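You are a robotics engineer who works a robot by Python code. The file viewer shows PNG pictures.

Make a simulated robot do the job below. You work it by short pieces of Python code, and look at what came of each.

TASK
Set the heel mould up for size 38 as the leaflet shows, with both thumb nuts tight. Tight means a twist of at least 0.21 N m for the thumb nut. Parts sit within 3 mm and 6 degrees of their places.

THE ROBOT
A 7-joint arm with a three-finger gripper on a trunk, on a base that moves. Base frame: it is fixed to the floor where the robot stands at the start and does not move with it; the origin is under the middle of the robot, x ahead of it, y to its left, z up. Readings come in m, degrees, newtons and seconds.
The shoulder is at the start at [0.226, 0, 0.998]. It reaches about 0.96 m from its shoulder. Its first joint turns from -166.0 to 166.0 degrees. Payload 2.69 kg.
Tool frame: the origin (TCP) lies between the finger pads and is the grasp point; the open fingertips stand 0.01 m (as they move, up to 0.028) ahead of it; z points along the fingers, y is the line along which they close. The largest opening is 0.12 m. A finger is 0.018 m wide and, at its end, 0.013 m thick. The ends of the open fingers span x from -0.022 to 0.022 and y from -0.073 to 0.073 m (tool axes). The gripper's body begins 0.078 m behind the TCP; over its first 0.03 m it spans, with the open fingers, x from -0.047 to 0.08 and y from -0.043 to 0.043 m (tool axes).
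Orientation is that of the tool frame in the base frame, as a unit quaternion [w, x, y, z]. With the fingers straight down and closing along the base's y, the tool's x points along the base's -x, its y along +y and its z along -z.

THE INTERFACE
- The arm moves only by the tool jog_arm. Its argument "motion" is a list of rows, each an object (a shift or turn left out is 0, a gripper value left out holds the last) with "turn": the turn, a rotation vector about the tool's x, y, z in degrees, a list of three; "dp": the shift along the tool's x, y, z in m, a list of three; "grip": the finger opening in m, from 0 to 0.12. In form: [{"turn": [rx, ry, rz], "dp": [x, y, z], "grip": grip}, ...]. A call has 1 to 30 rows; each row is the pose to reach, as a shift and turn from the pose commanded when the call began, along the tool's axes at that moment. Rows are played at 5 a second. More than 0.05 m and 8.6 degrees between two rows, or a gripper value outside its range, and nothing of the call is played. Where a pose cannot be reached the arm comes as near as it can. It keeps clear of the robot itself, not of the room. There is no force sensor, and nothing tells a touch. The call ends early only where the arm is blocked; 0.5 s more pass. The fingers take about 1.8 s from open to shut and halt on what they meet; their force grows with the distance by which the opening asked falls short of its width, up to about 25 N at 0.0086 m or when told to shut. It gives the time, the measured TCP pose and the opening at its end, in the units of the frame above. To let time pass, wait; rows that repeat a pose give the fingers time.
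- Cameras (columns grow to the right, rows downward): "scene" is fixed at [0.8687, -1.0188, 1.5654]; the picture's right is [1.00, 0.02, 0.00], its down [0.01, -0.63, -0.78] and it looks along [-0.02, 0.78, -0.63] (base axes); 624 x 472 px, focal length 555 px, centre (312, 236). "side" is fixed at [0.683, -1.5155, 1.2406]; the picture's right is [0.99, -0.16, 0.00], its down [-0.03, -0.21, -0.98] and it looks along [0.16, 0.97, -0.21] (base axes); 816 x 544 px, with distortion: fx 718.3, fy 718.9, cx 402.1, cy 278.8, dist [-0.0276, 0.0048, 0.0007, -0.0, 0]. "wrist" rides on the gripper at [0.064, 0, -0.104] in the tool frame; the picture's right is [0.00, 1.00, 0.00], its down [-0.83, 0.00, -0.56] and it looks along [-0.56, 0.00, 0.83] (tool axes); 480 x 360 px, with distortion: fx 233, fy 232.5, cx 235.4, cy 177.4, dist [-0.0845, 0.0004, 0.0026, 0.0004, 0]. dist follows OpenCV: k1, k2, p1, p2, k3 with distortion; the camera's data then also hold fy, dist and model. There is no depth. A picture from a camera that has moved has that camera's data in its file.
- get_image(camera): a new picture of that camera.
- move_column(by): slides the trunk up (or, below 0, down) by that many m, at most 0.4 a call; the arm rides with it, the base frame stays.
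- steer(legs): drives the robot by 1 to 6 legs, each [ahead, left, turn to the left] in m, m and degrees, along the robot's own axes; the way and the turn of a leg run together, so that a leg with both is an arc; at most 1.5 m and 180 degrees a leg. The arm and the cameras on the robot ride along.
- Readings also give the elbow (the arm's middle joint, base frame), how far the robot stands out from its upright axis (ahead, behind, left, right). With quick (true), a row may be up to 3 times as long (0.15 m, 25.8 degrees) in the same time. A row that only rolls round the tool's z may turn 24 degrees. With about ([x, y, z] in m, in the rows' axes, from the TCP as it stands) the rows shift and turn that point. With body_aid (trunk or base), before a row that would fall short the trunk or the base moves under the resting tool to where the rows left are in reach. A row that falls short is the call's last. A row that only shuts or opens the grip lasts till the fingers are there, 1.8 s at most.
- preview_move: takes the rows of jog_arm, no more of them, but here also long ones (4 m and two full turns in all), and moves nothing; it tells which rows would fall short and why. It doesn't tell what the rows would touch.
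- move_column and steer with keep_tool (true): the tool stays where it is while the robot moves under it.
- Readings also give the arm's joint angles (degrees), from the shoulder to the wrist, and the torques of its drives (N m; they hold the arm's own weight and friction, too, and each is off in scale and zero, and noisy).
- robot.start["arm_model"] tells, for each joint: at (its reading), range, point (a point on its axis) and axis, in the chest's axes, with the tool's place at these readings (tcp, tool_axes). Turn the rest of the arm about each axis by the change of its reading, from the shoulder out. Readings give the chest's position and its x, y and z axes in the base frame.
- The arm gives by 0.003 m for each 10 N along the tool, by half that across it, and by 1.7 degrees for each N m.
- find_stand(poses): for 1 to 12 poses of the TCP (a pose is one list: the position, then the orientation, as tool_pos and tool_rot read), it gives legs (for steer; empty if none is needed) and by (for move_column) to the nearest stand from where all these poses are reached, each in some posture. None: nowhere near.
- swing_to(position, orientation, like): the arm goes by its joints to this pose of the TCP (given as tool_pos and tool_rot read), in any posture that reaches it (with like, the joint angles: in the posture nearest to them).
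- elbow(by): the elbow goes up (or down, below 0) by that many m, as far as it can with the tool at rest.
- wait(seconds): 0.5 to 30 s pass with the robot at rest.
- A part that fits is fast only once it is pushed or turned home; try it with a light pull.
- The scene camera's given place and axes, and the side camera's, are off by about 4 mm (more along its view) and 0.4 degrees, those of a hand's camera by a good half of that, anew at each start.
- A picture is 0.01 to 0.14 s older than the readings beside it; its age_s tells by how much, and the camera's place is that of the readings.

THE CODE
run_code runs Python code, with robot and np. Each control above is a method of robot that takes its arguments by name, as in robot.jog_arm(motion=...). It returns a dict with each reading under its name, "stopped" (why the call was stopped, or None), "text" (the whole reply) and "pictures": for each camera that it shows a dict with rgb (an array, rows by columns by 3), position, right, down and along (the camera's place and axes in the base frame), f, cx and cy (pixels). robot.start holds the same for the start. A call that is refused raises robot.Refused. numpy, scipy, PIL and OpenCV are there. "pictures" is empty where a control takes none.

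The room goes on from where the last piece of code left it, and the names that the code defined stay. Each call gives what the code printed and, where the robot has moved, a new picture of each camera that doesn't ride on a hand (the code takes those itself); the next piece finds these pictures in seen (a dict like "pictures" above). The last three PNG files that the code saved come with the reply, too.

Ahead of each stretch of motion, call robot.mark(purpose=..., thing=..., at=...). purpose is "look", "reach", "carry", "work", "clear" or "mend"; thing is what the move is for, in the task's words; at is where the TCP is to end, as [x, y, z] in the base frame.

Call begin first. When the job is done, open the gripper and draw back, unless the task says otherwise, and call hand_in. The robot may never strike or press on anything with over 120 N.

Request:
begin()

```text
The code runs in /workdir/runs/start0.
time: 0.0
tool_pos: [0.4921, 0.0752, 1.0632]
tool_rot: [-0.001, 0.0, 1.0, -0.001]
width: 0.1198
joint angles: [-81.5, 107.1, 44.7, 122.4, 47.7, 114.5, 122.3]
joint torques: [0.37, 11.93, -5.72, -4.61, 0.13, 0.08, 0.11]
elbow: [0.2979, 0.3277, 1.1306]
trunk travel left (down, up): [-0.575, 0.038]
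robot x, y, heading: [0.0007, 0.0007, 0.3]
stands out: [0.542, 0.306, 0.4, 0.306]
chest position: [0.1259, 0.0001, 0.9979]
chest axes: [[1.0, 0.0, 0.0], [0.0, 1.0, 0.0], [0.0, 0.0, 1.0]]
at 0 s; pictures: scene, side
```

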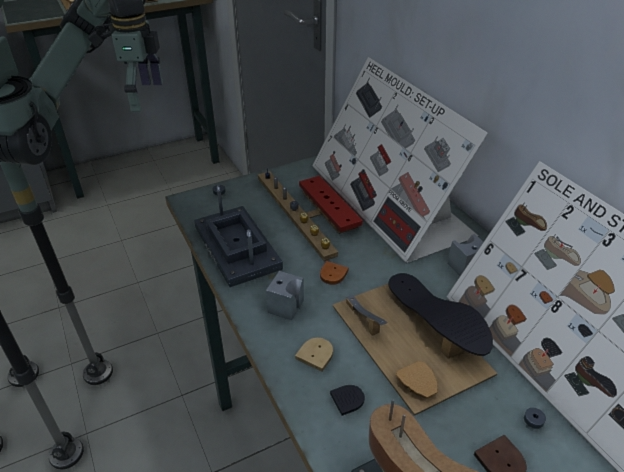

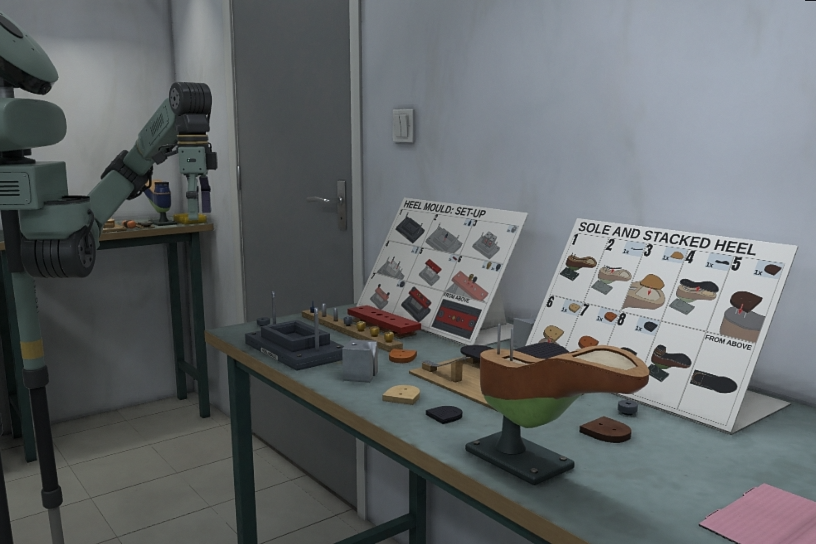

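```python
from PIL import Image
import cv2, json
print(robot.start.keys())
print(robot.start['arm_model'])
for k,v in robot.start['pictures'].items():
    print(k,{a:b for a,b in v.items() if a!='rgb'})
def up(rgb,box,s,name,gain=1.0):
    im=Image.fromarray(np.clip(rgb.astype(float)*gain,0,255).astype(np.uint8)).crop(box)
    im=im.resize((im.width*s,im.height*s),Image.LANCZOS); im.save(name)
P=robot.start['pictures']
up(P['scene']['rgb'],(160,40,510,340),4,'a.png',1.5)
up(P['side']['rgb'],(220,180,560,400),4,'b.png',1.5)
w=robot.get_image(camera='wrist')
print(w['text'])
print({a:b for a,b in w['pictures']['wrist'].items() if a!='rgb'})
up(w['pictures']['wrist']['rgb'],(0,0,480,360),2,'c.png')
```

```text
dict_keys(['stopped', 'text', 'time', 'tool_pos', 'tool_rot', 'width', 'joint angles', 'joint torques', 'elbow', 'trunk travel left (down, up)', 'robot x, y, heading', 'stands out', 'chest position', 'chest axes', 'pictures', 'arm_model'])
{'at': [-81.53, 107.07, 44.71, 122.45, 47.7, 114.54, 122.31], 'range': [[-164.0, 164.0], [-66.0, 124.0], [-147.0, 147.0], [2.0, 147.0], [-164.0, 164.0], [-115.0, 115.0], [-172.0, 172.0]], 'point': [[0.1, 0.0, 0.1], [0.1, 0.0, 0.0], [0.1152, 0.1021, 0.0317], [0.1741, 0.3294, 0.1297], [0.2469, 0.2632, 0.1992], [0.3658, 0.0749, 0.301], [0.3658, 0.0749, 0.231]], 'axis': [[0.0, 0.0, -1.0], [0.9891, -0.1473, 0.0], [0.1408, 0.9455, 0.2936], [0.7334, 0.0996, -0.6725], [0.4858, -0.7689, 0.4158], [0.8453, 0.5342, 0.0003], [0.0005, -0.0003, -1.0]], 'slides': [False, False, False, False, False, False, False], 'tcp': [0.3659, 0.0749, 0.0656], 'tool_axes': [[-1.0, 0.0003, -0.0005], [0.0003, 1.0, -0.0003], [0.0005, -0.0003, -1.0]]}
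scene {'position': array([ 0.8687, -1.0188,  1.5654]), 'right': array([0.9998, 0.0201, 0.    ]), 'down': array([ 0.0127, -0.6308, -0.7758]), 'along': array([-0.0156,  0.7757, -0.6309]), 'f': 555.4, 'cx': 312.0, 'cy': 236.0, 'age_s': 0.044}
wrist {'position': array([0.4292, 0.0746, 1.1678]), 'right': array([-5.8e-03,  1.0e+00,  9.0e-04]), 'down': array([0.8309, 0.0043, 0.5565]), 'along': array([ 0.5564,  0.004 , -0.8309]), 'f': 233.0, 'cx': 235.4, 'cy': 177.4, 'fy': 232.5, 'dist': array([-0.0845,  0.0004,  0.0026,  0.0004,  0.    ]), 'model': 'radial', 'age_s': 0.018}
side {'position': array([ 0.683 , -1.5155,  1.2406]), 'right': array([ 0.9872, -0.1595,  0.    ]), 'down': array([-0.0332, -0.2053, -0.9781]), 'along': array([ 0.1561,  0.9656, -0.2079]), 'f': 718.3, 'cx': 402.1, 'cy': 278.8, 'fy': 718.9, 'dist': array([-0.0276,  0.0048,  0.0007, -0.    ,  0.    ]), 'model': 'radial', 'age_s': 0.029}
taken
{'position': array([0.4292, 0.0746, 1.1678]), 'right': array([-5.8e-03,  1.0e+00,  9.0e-04]), 'down': array([0.8309, 0.0043, 0.5565]), 'along': array([ 0.5564,  0.004 , -0.8309]), 'f': 233.0, 'cx': 235.4, 'cy': 177.4, 'fy': 232.5, 'dist': array([-0.0845,  0.0004,  0.0026,  0.0004,  0.    ]), 'model': 'radial', 'age_s': 0.018}
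at 0 s; pictures: a.png, b.png, c.png
```

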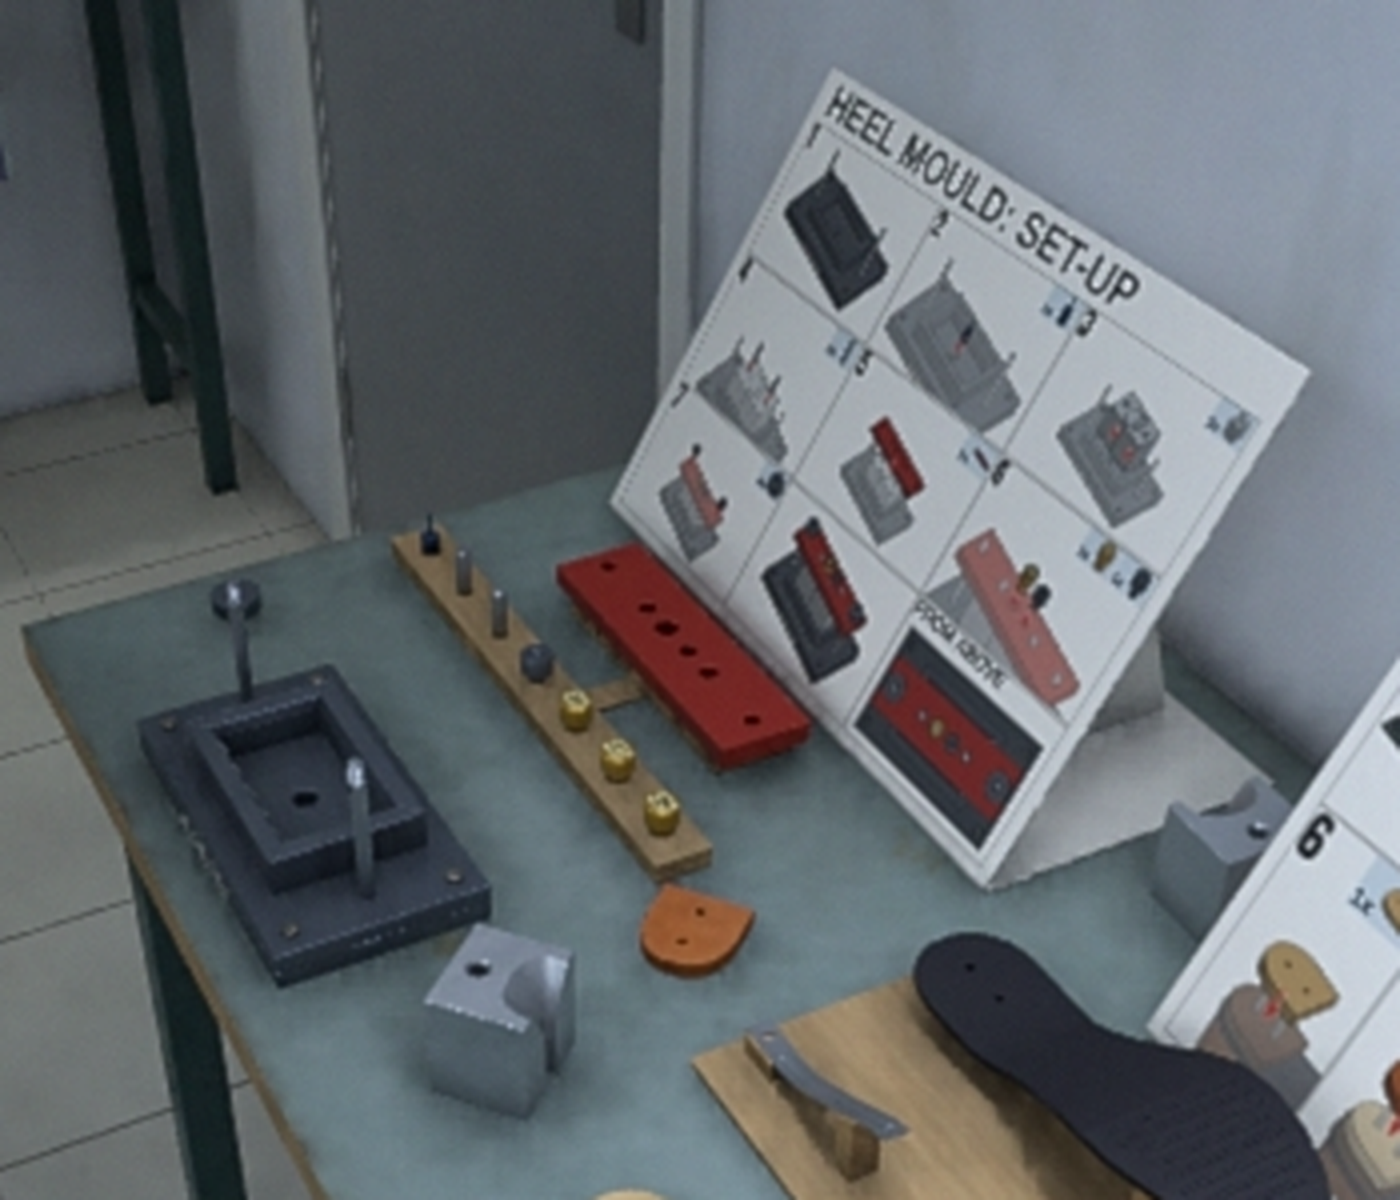

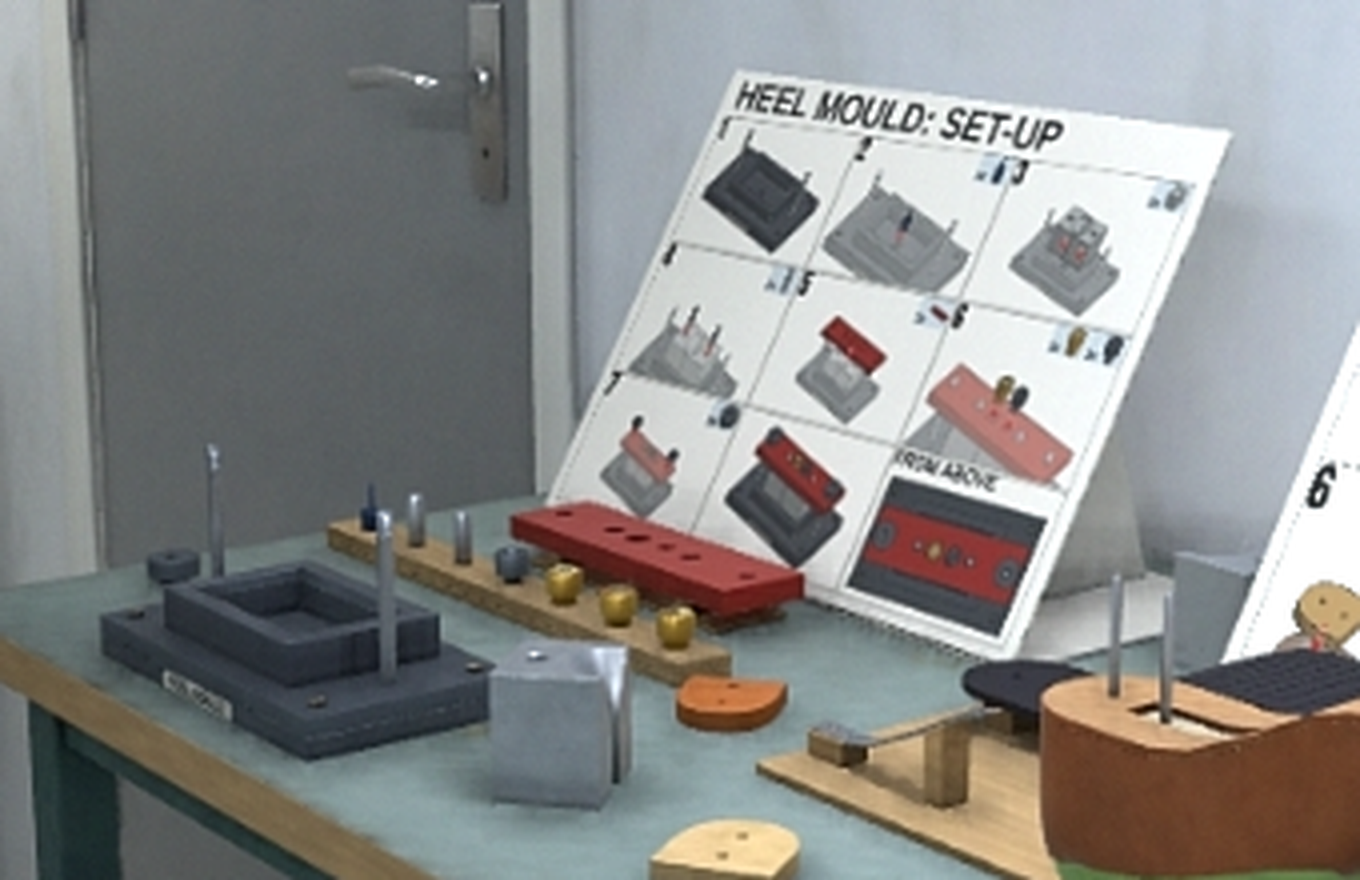

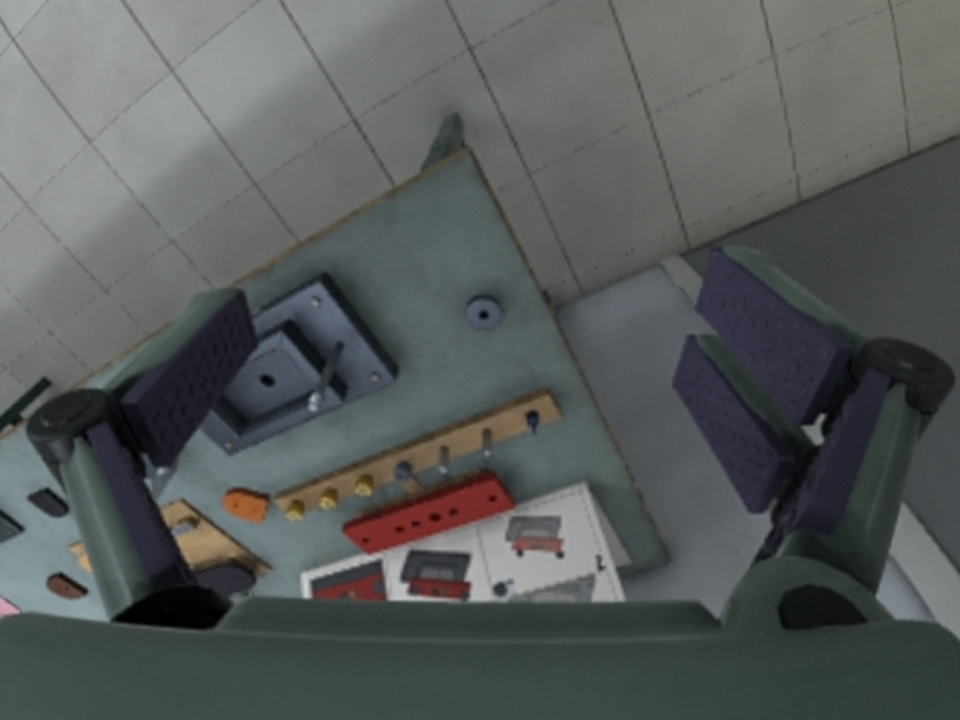

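```python
def avg(cam,n=8):
    ims=[];
    for i in range(n):
        r=robot.get_image(camera=cam); p=r['pictures'][cam]; ims.append(p['rgb'].astype(float))
    p=dict(p); p['rgb']=np.mean(ims,0); p['std']=np.std(ims,0).mean(); return p
S0=avg('scene');D0=avg('side');W0=avg('wrist')
print(S0['std'],D0['std'],W0['std'])
def rect(p,pts,name,size=(1300,1150),gain=1.4):
    H=cv2.getPerspectiveTransform(np.float32(pts),np.float32([[0,0],[size[0],0],size,[0,size[1]]]))
    o=cv2.warpPerspective(p['rgb'].astype(np.float32),H,size,flags=cv2.INTER_LANCZOS4)
    Image.fromarray(np.clip(o*gain,0,255).astype(np.uint8)).save(name)
rect(S0,[(160+835/4-.5,40+68/4-.5),(160+1310/4-.5,40+372/4-.5),(160+988/4-.5,40+888/4-.5),(160+610/4-.5,40+503/4-.5)],'a.png',gain=1.6)
rect(D0,[(220+737/4-.5,180+70/4-.5),(220+1233/4-.5,180+132/4-.5),(220+1015/4-.5,180+660/4-.5),(220+545/4-.5,180+500/4-.5)],'b.png')
up(W0['rgb'],(80,110,340,310),5,'c.png',1.4)
```

```text
0.6903906127157232 0.722042843978842 4.311337399670809
at 0 s; pictures: a.png, b.png, c.png
```

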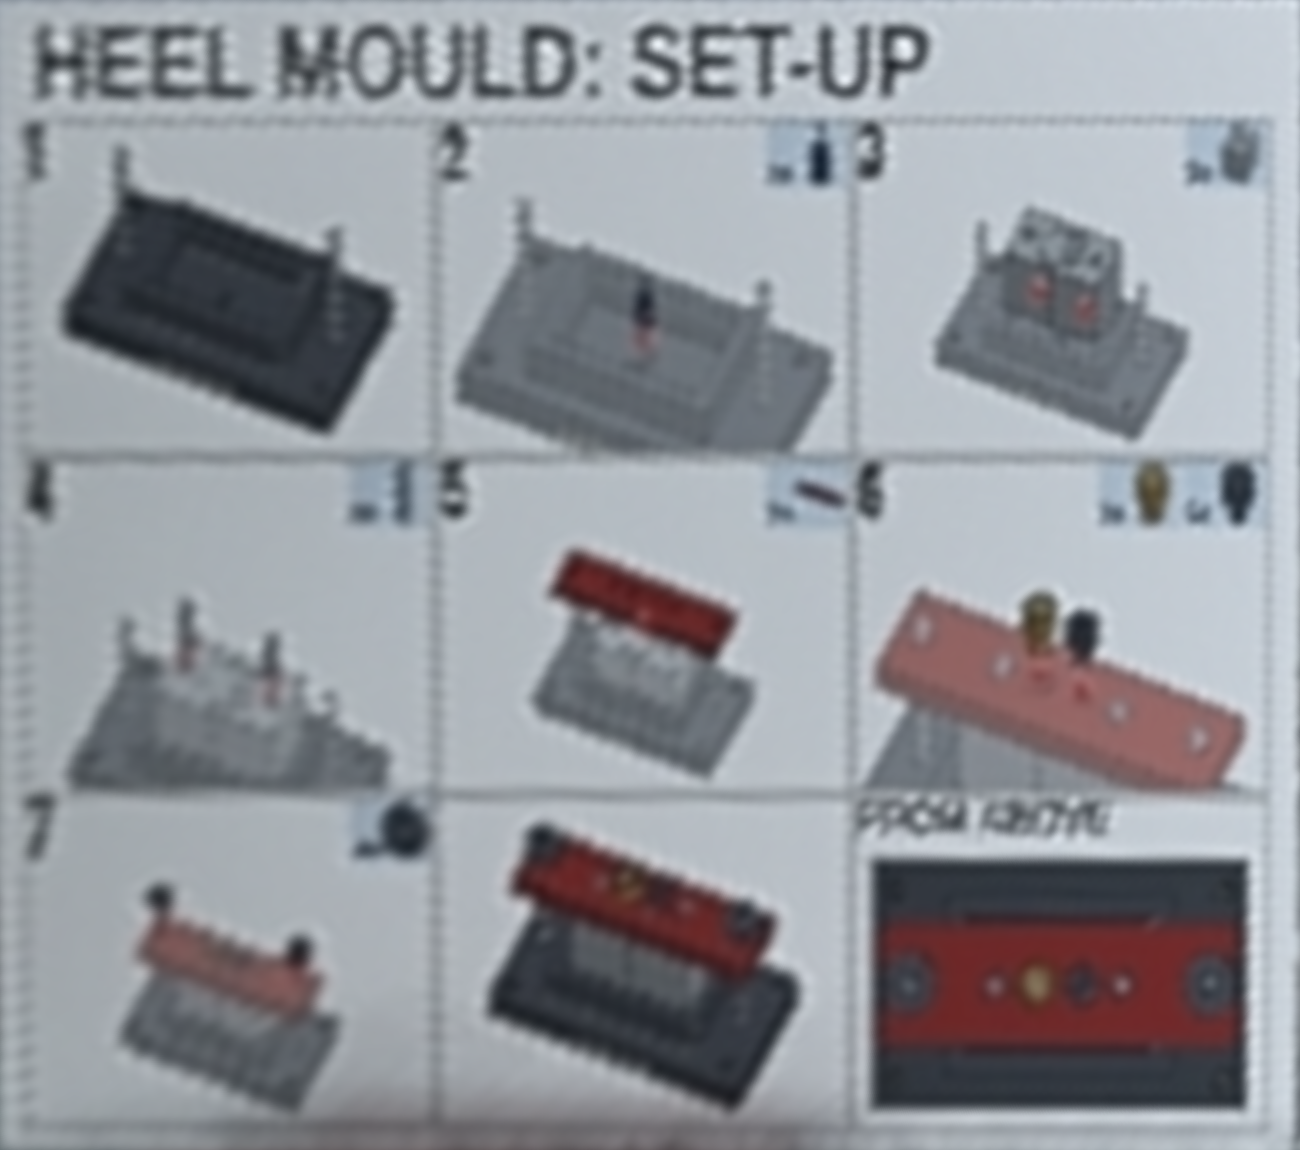

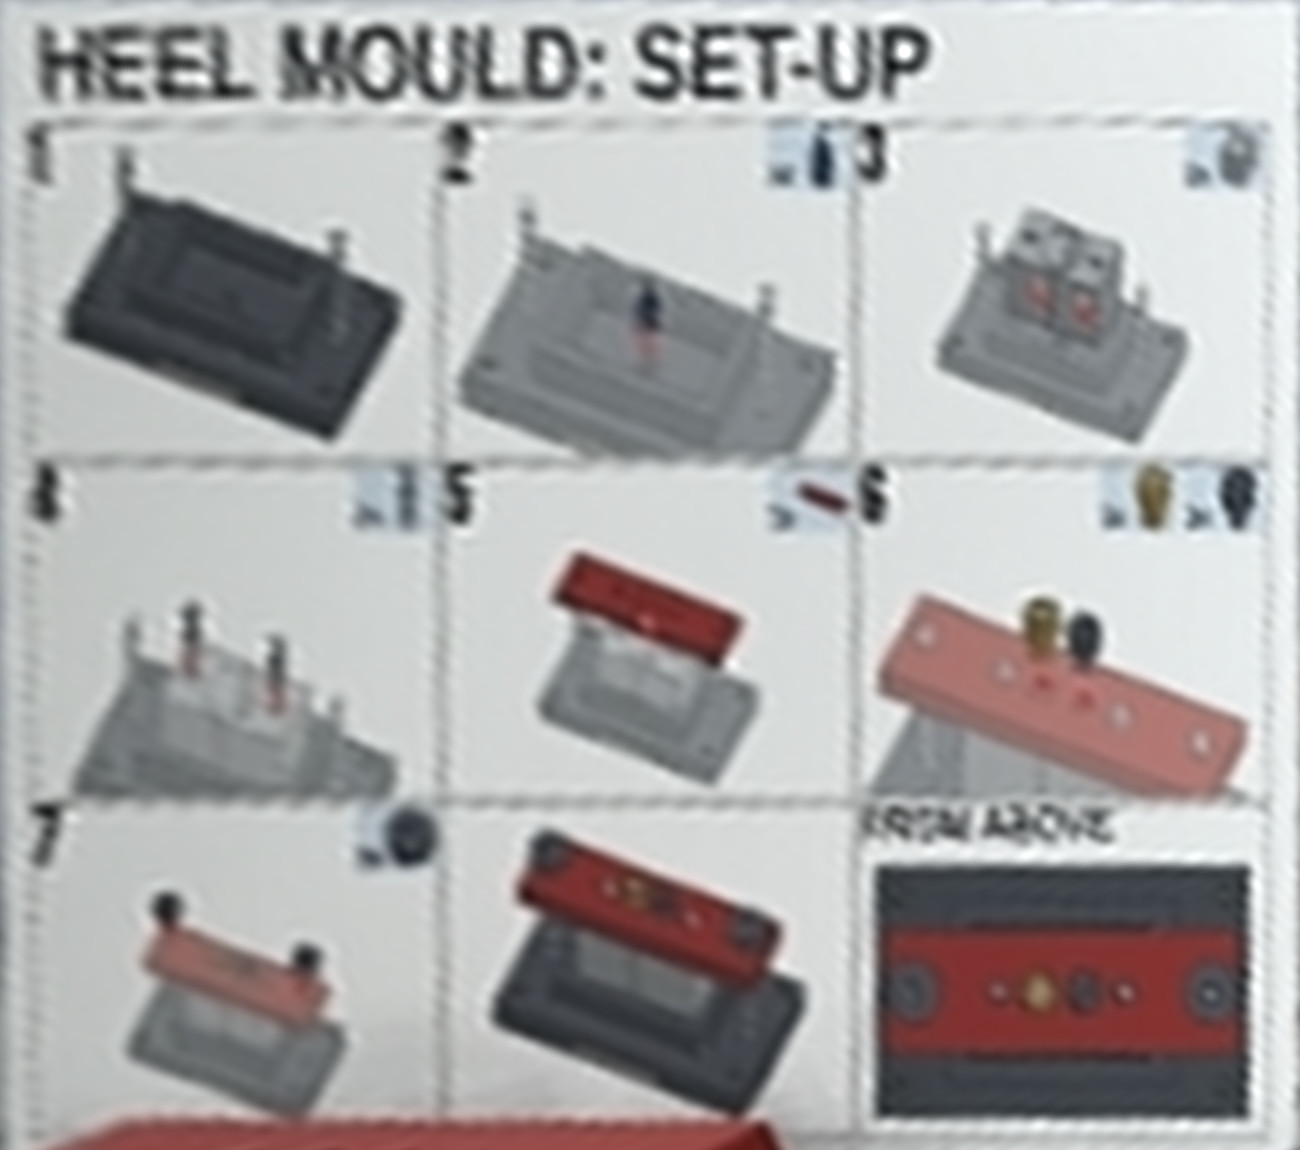

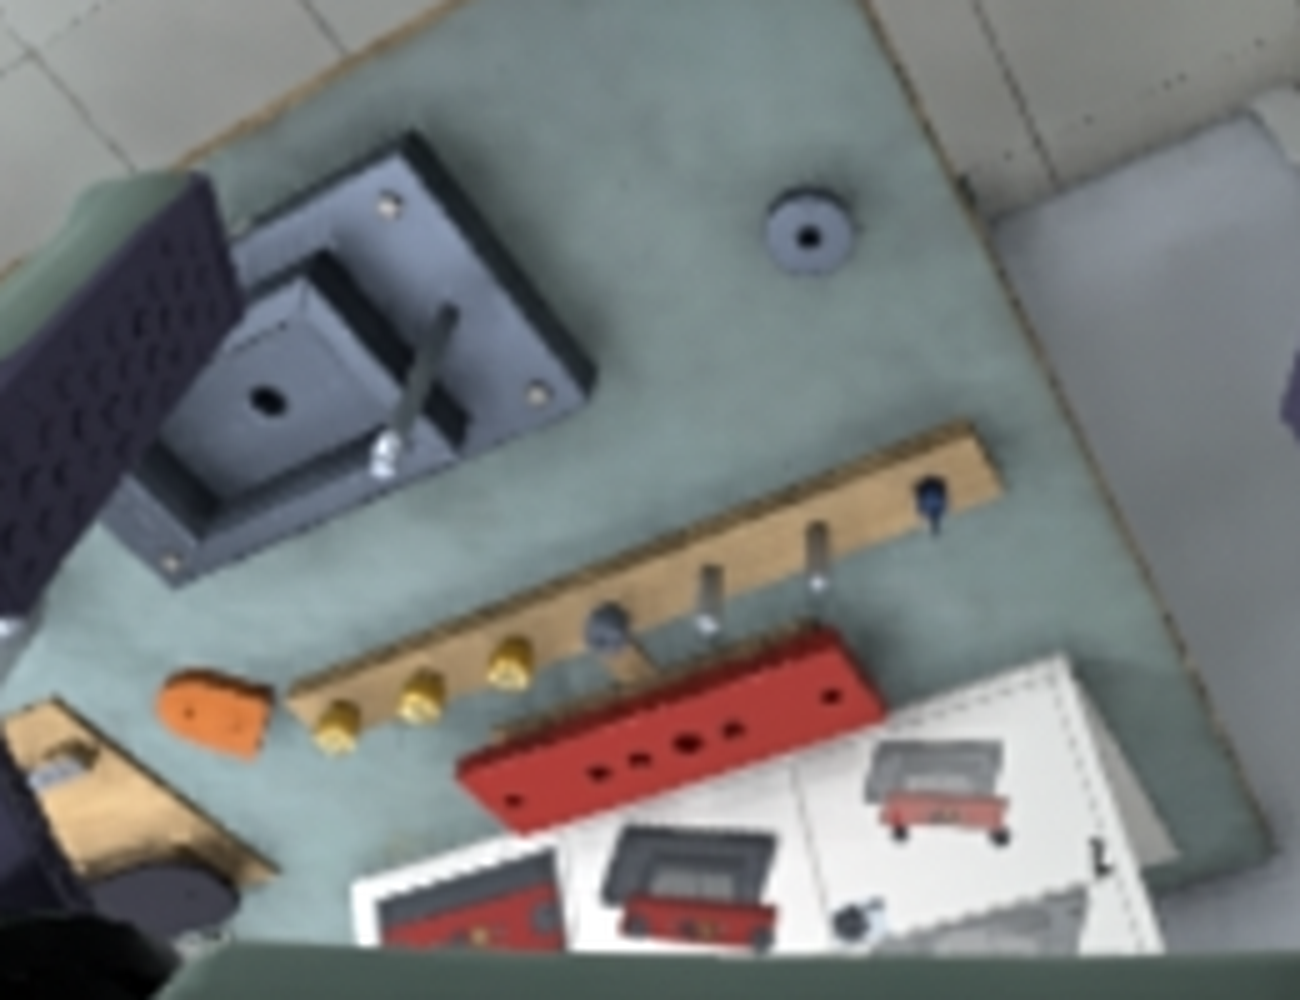

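```python
from scipy.spatial.transform import Rotation as Rot
from scipy.optimize import least_squares
np.set_printoptions(precision=4,suppress=True,linewidth=160)
def Kof(p): return np.array([[p['f'],0,p['cx']],[0,p.get('fy',p['f']),p['cy']],[0,0,1.]])
def Dof(p): return np.array(p.get('dist',np.zeros(5)),float)
def Rof(p):
    M=np.array([p['right'],p['down'],p['along']],float); u,s,vt=np.linalg.svd(M); return u@vt
def ray(p,uv):
    n=cv2.undistortPointsIter(np.array([[uv]],float),Kof(p),Dof(p),None,None,(3,50,1e-9))[0,0]
    d=Rof(p).T@np.array([n[0],n[1],1]); return np.array(p['position'],float),d/np.linalg.norm(d)
def proj(p,X):
    X=np.atleast_2d(np.array(X,float)); c=(X-p['position'])@Rof(p).T
    return cv2.projectPoints(c,np.zeros(3),np.zeros(3),Kof(p),Dof(p))[0][:,0]
def onz(p,uv,z):
    o,d=ray(p,uv); return o+d*(z-o[2])/d[2]
def tri(*obs):
    A=np.zeros((3,3));b=np.zeros(3);rs=[ray(p,uv) for p,uv in obs]
    for o,d in rs:
        M=np.eye(3)-np.outer(d,d);A+=M;b+=M@o
    X=np.linalg.solve(A,b); return X,np.array([np.linalg.norm(np.cross(X-o,d)) for o,d in rs])
def crop(p,box,s,name,gain=1.4,grid=10,gamma=1.0,pts=None):
    from PIL import ImageDraw
    a=np.clip((np.clip(p['rgb'],0,255)/255.)**gamma*255*gain,0,255).astype(np.uint8)
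    im=Image.fromarray(a).crop(box); im=im.resize((im.width*s,im.height*s),Image.BICUBIC)
    d=ImageDraw.Draw(im)
    if grid:
        for x in range(-(-box[0]//grid)*grid,box[2],grid):
            X=(x-box[0]+.5)*s; d.line([X,0,X,8],fill='yellow'); d.text((X+2,8),str(x),fill='yellow')
        for y in range(-(-box[1]//grid)*grid,box[3],grid):
            Y=(y-box[1]+.5)*s; d.line([0,Y,8,Y],fill='yellow'); d.text((10,Y-4),str(y),fill='yellow')
    if pts is not None:
        for u,v in pts:
            X=(u-box[0]+.5)*s;Y=(v-box[1]+.5)*s; d.ellipse([X-1.5,Y-1.5,X+1.5,Y+1.5],fill=(0,255,0))
    if name: im.save(name)
    return im
s_=lambda x,y:(160+x/4-.5,40+y/4-.5)
d_=lambda x,y:(220+x/4-.5,180+y/4-.5)
w_=lambda x,y:(80+x/5-.5,110+y/5-.5)
for n,o in dict(
 studL=[(S0,s_(235,590)),(D0,d_(212,447)),(W0,w_(383,465))],
 studR=[(S0,s_(356,765)),(D0,d_(385,513))],
 nut=[(S0,s_(236,596)),(D0,d_(173,555)),(W0,w_(808,237))],
 hole=[(S0,s_(305,798)),(W0,w_(267,401))],
 scr1=[(S0,s_(169,724)),(D0,d_(137,612)),(W0,w_(389,207))],
 scr2=[(S0,s_(318,681)),(W0,w_(538,395))],
 scr3=[(S0,s_(454,877)),(D0,d_(474,666)),(W0,w_(172,563))],
 scr4=[(S0,s_(290,931)),(D0,d_(317,700))],
 pin=[(S0,s_(430,515)),(D0,d_(371,484)),(W0,w_(937,532))],
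 dow1=[(S0,s_(463,551)),(D0,d_(416,494)),(W0,w_(818,584))],
 dow2=[(S0,s_(500,592)),(D0,d_(462,512)),(W0,w_(707,626))],
 dark=[(S0,s_(537,655)),(D0,d_(512,551)),(W0,w_(606,632))],
 b1=[(S0,s_(575,700)),(D0,d_(565,569)),(W0,w_(510,671))],
 b2=[(S0,s_(617,749)),(D0,d_(617,591)),(W0,w_(420,705))],
 b3=[(S0,s_(661,802)),(D0,d_(676,613)),(W0,w_(336,736))],
 plL=[(S0,s_(608,567)),(D0,d_(565,513)),(W0,w_(831,696))],
 plR=[(S0,s_(752,720)),(D0,d_(748,576)),(W0,w_(514,801))],
 half1hole=[(S0,s_(479,968)),(D0,d_(537,656))],
 half1bot=[(S0,s_(527,1114)),(D0,d_(601,807))],
 half2c=[(S0,s_(1172,803)),(D0,d_(1176,553))],
 lfTL=[(S0,s_(835,68)),(D0,d_(737,70))],
 lfTR=[(S0,s_(1310,372)),(D0,d_(1233,132))],
 lfBR=[(S0,s_(988,888)),(D0,d_(1015,660))],
 lfBL=[(S0,s_(610,503)),(D0,d_(545,500)),(W0,w_(1062,655))],
 lf2TL=[(S0,(541,162)),(D0,(577,219))],
 lf2BL=[(S0,s_(1148,1030))],
 nut2=[(S0,(535,415)),(D0,(628,402))],
 tablecorner=[(S0,s_(24,628)),(D0,(205,331)),(W0,(234,74))],
).items():
    if len(o)>1: print(n,*tri(*o))
crop(S0,(420,200,624,472),5,'a.png',1.6)
crop(D0,(440,280,816,500),4,'b.png',1.4)
crop(S0,(250,160,350,260),12,'c.png',1.6)
```

```text
studL [ 0.65   -0.0422  0.9045] [0.0022 0.0019 0.0011]
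studR [ 0.7315 -0.1952  0.9063] [0.0002 0.0002]
nut [0.6224 0.0849 0.8141] [0.0024 0.0015 0.0013]
hole [ 0.6898 -0.1171  0.8213] [0.0001 0.0001]
scr1 [ 0.6075 -0.0552  0.8225] [0.0008 0.0008 0.0003]
scr2 [ 0.6848 -0.0134  0.8221] [0.0011 0.0011]
scr3 [ 0.7734 -0.1792  0.8234] [0.0011 0.0007 0.0008]
scr4 [ 0.6966 -0.2248  0.8256] [0.0003 0.0003]
pin [0.7362 0.1361 0.8395] [0.0017 0.0006 0.0012]
dow1 [0.76   0.0909 0.8435] [0.0021 0.0007 0.0014]
dow2 [0.784  0.0471 0.8435] [0.0013 0.0006 0.0014]
dark [0.8067 0.0034 0.83  ] [0.0008 0.0019 0.0013]
b1 [ 0.8306 -0.0405  0.8311] [0.001  0.0019 0.001 ]
b2 [ 0.854  -0.0843  0.831 ] [0.0003 0.0008 0.0005]
b3 [ 0.8781 -0.1284  0.8308] [0.0008 0.0012 0.0006]
plL [0.8463 0.0993 0.8274] [0.002  0.0003 0.0018]
plR [ 0.9282 -0.0523  0.8277] [0.0014 0.0008 0.0009]
half1hole [ 0.7942 -0.2851  0.8604] [0.0001 0.0001]
half1bot [ 0.8173 -0.3199  0.8008] [0.0011 0.0011]
half2c [ 1.1316 -0.1592  0.8599] [0.0001 0.0001]
lfTL [0.9758 0.2702 1.0662] [0. 0.]
lfTR [ 1.1746 -0.0958  1.0662] [0.0011 0.0011]
lfBR [ 1.0448 -0.1701  0.811 ] [0.0006 0.0006]
lfBL [0.8447 0.2064 0.807 ] [0.0027 0.0018 0.0011]
lf2TL [ 1.2438 -0.1928  1.0635] [0.0007 0.0007]
nut2 [ 1.2005 -0.5269  0.8182] [0.0012 0.0012]
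tablecorner [0.493  0.0735 0.7942] [0.0003 0.0018 0.0021]
at 0 s; pictures: a.png, b.png, c.png
```

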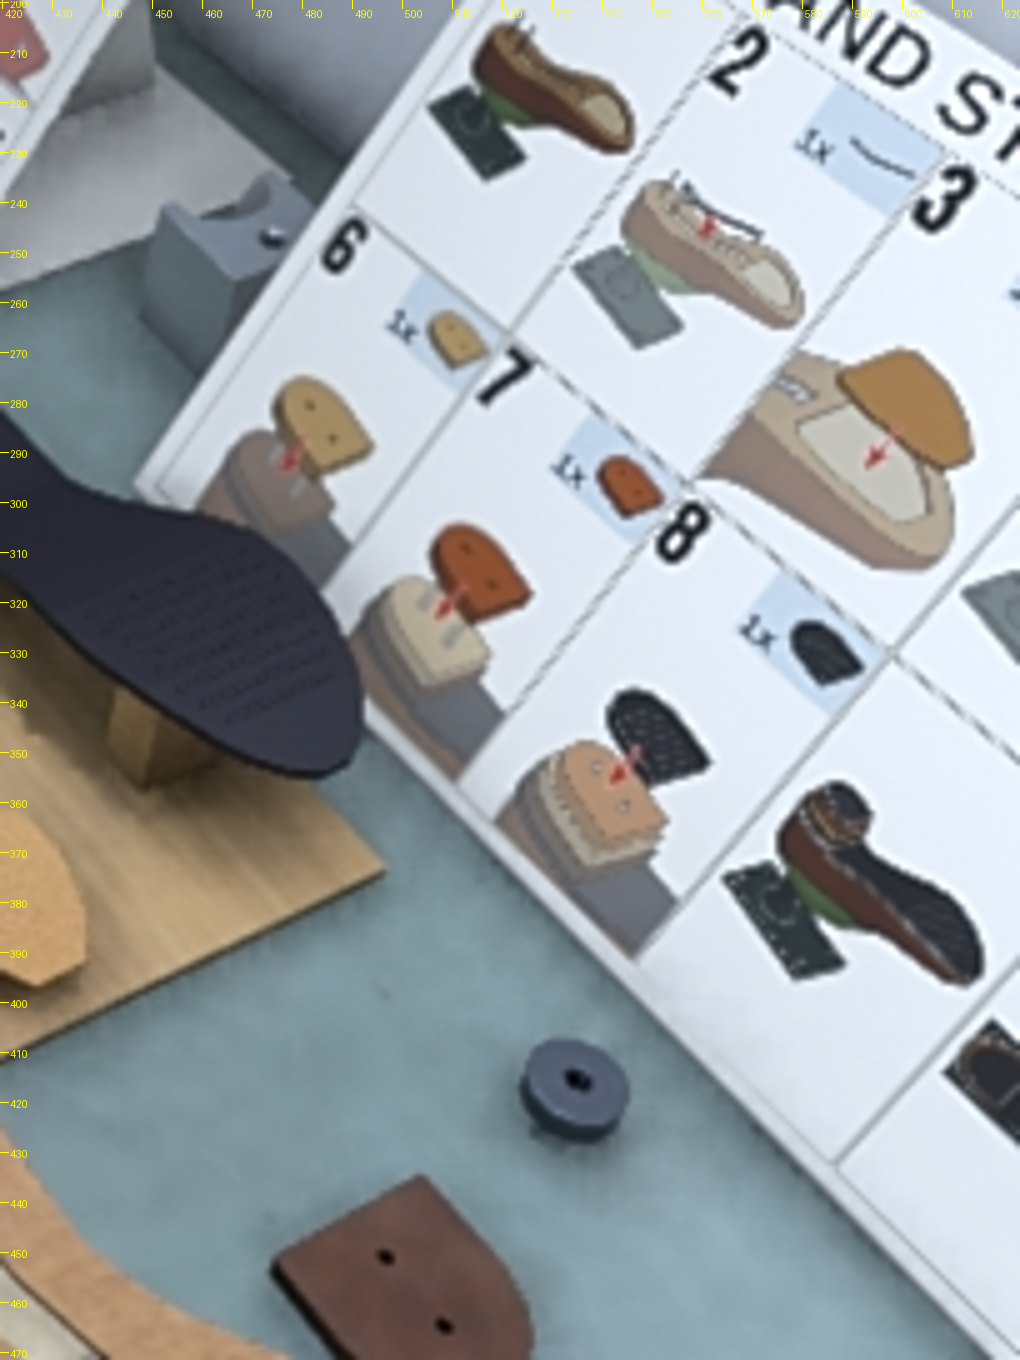

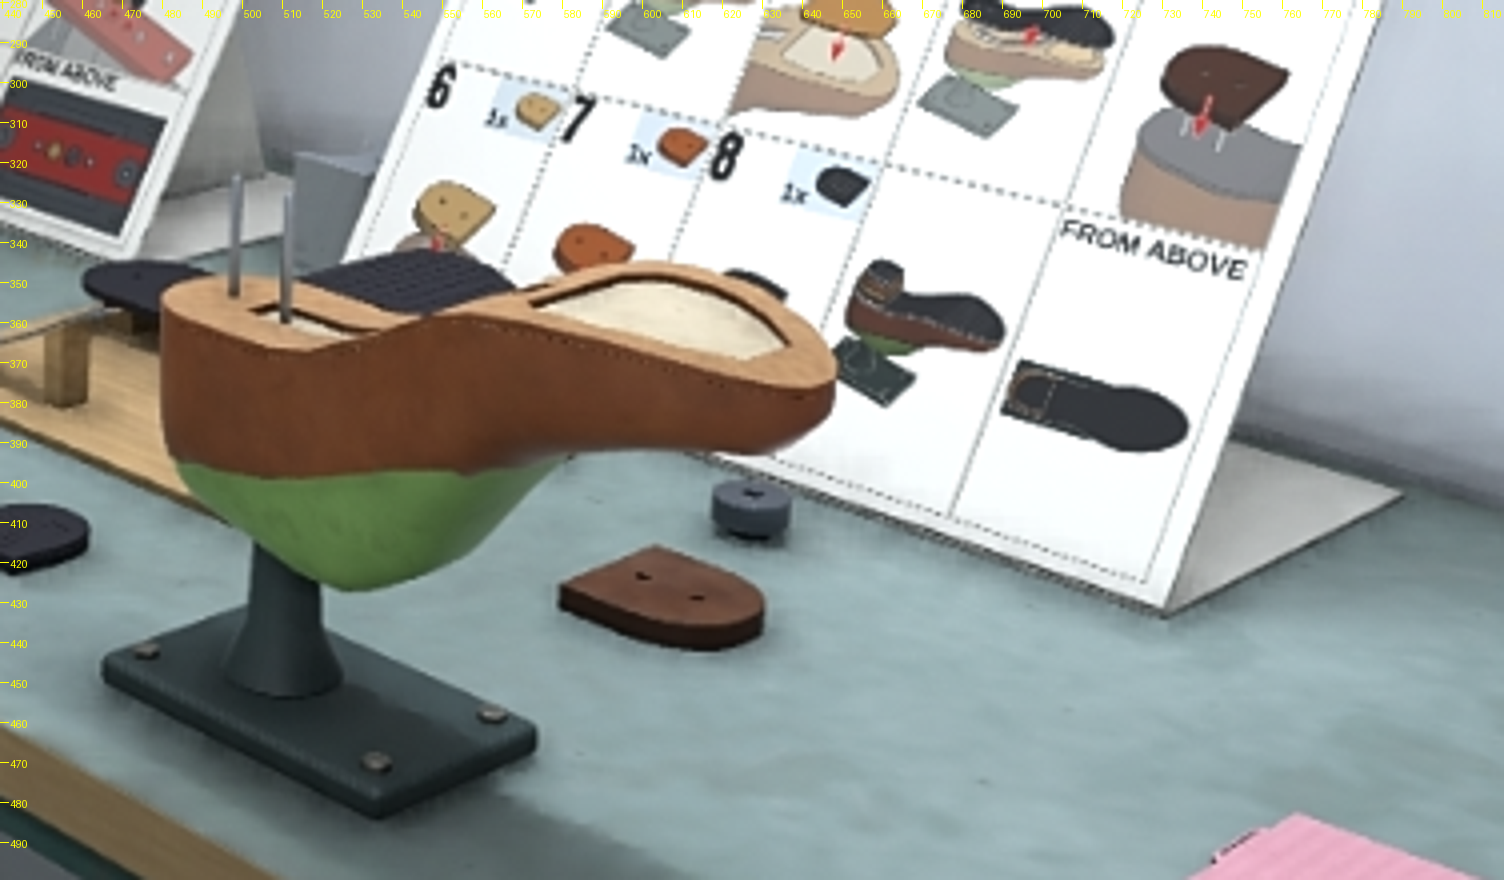

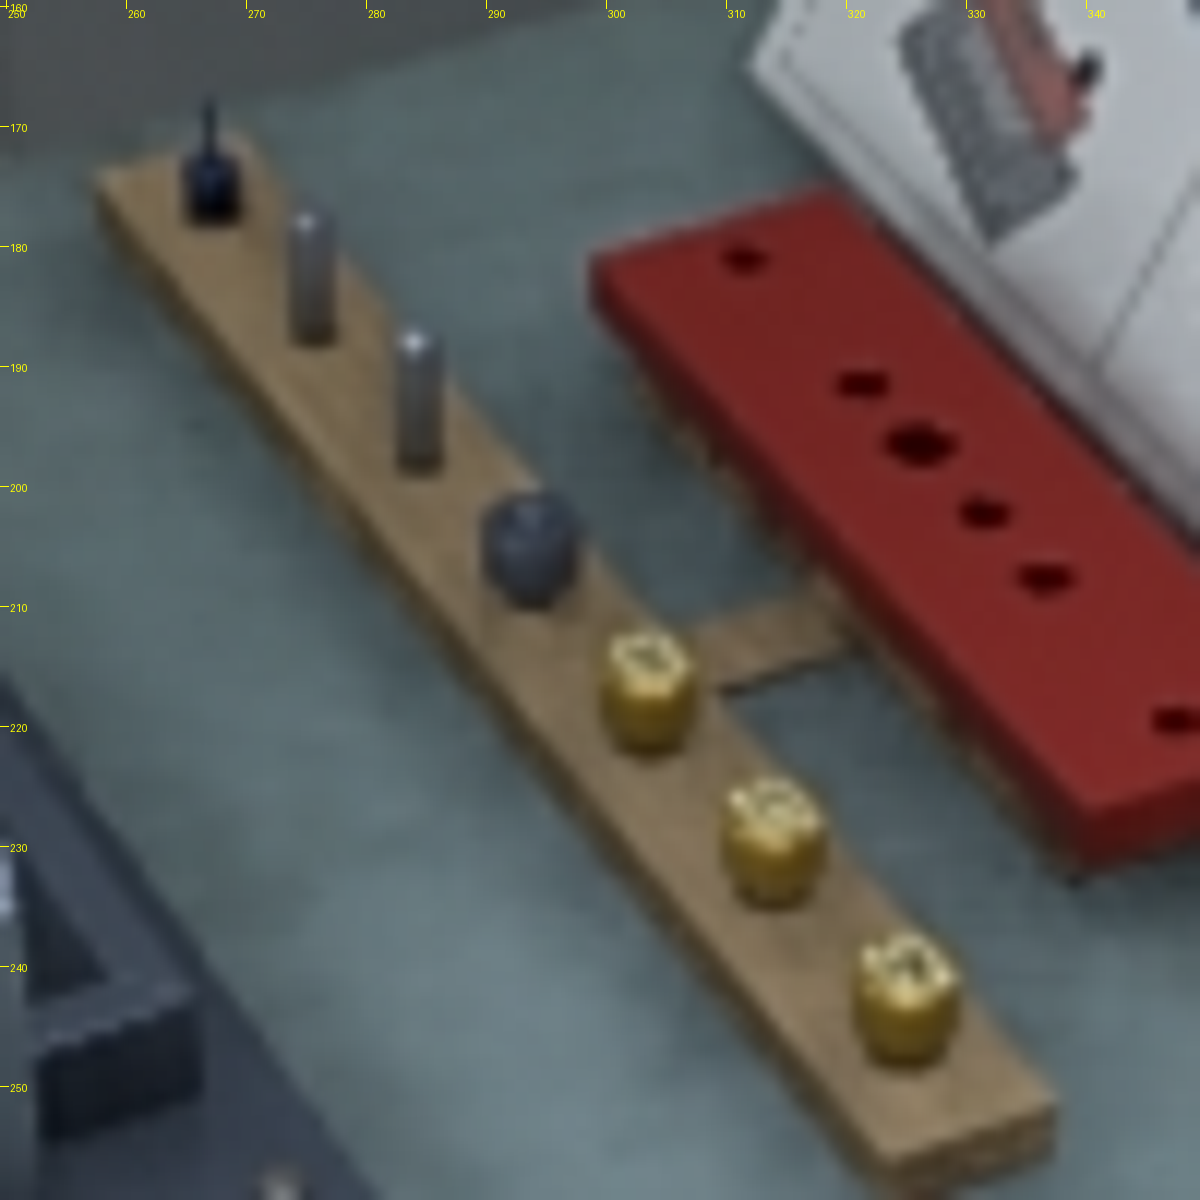

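```python
th=np.radians(28.2); O=np.array([0.690,-0.118,0]); RB=Rot.from_euler('z',th).as_matrix()
def B(X): return (np.array(X)-O)@RB
def W(b): return np.array(b,float)@RB.T+O
crop(S0,(435,220,495,290),16,'a.png',1.8,grid=5)
crop(S0,(255,262,315,325),16,'b.png',1.6,grid=5)
crop(S0,(188,178,290,292),11,'c.png',2.2,grid=5)
```

```text
at 0 s; pictures: a.png, b.png, c.png
```

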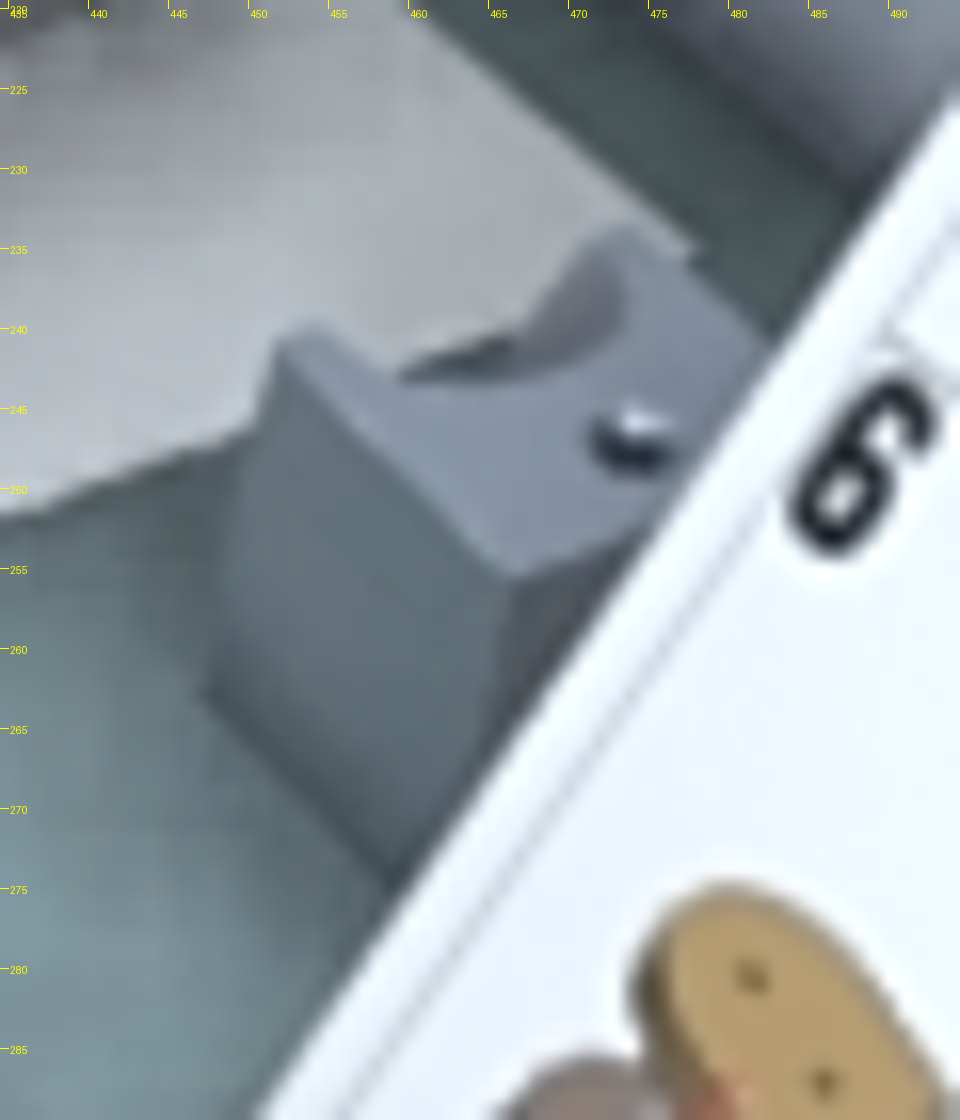

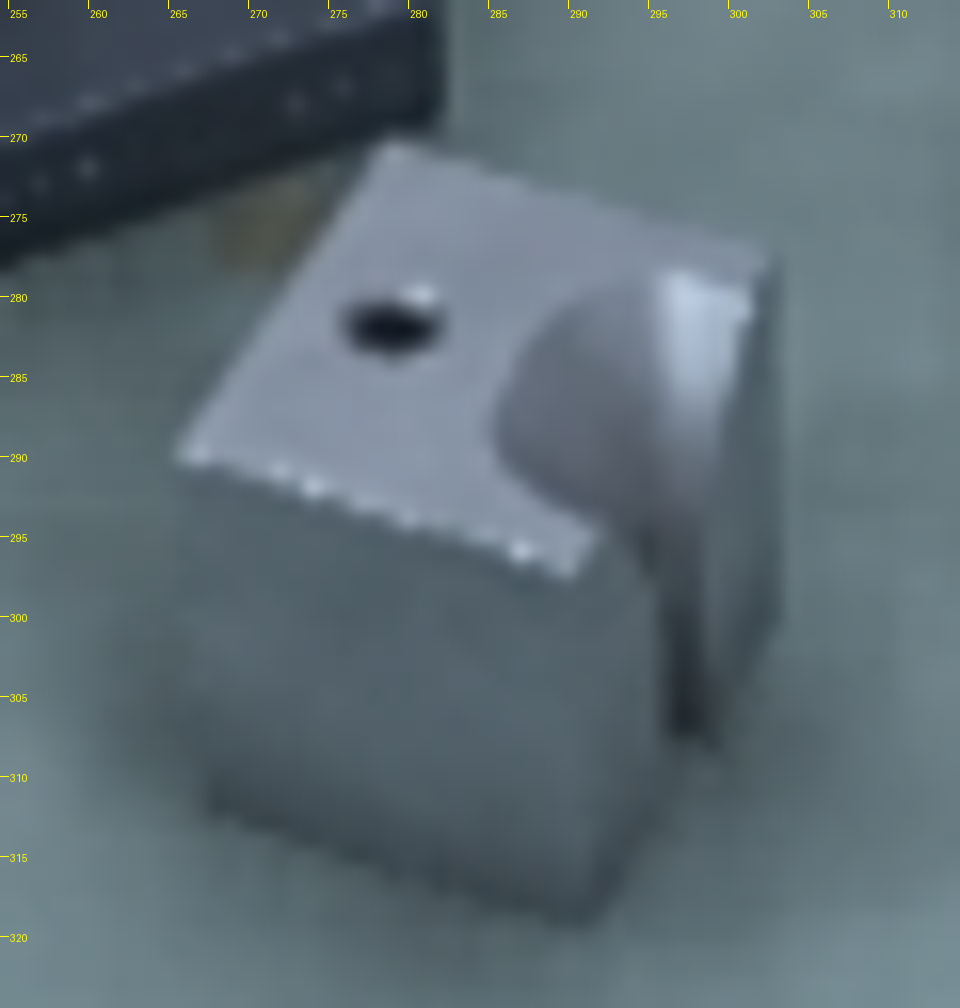

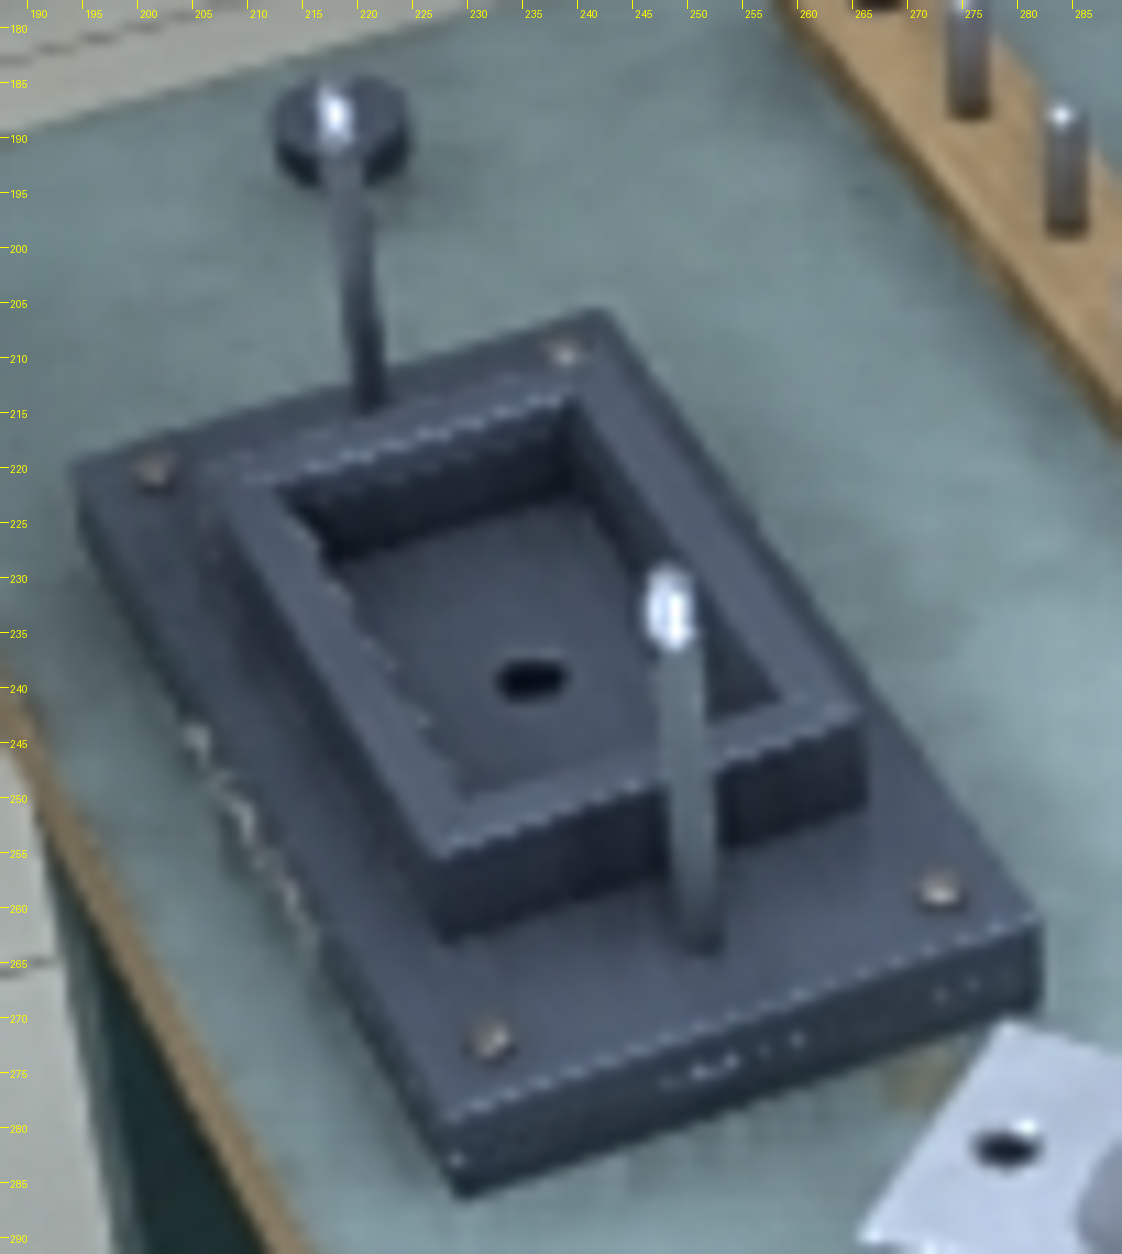

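```python
crop(D0,(238,280,390,390),10,'a.png',1.6,grid=5)
crop(D0,(130,70,250,230),8,'b.png',1.8,grid=10)
crop(S0,(0,0,200,180),6,'c.png',2.2,grid=10)
```

```text
at 0 s; pictures: a.png, b.png, c.png
```

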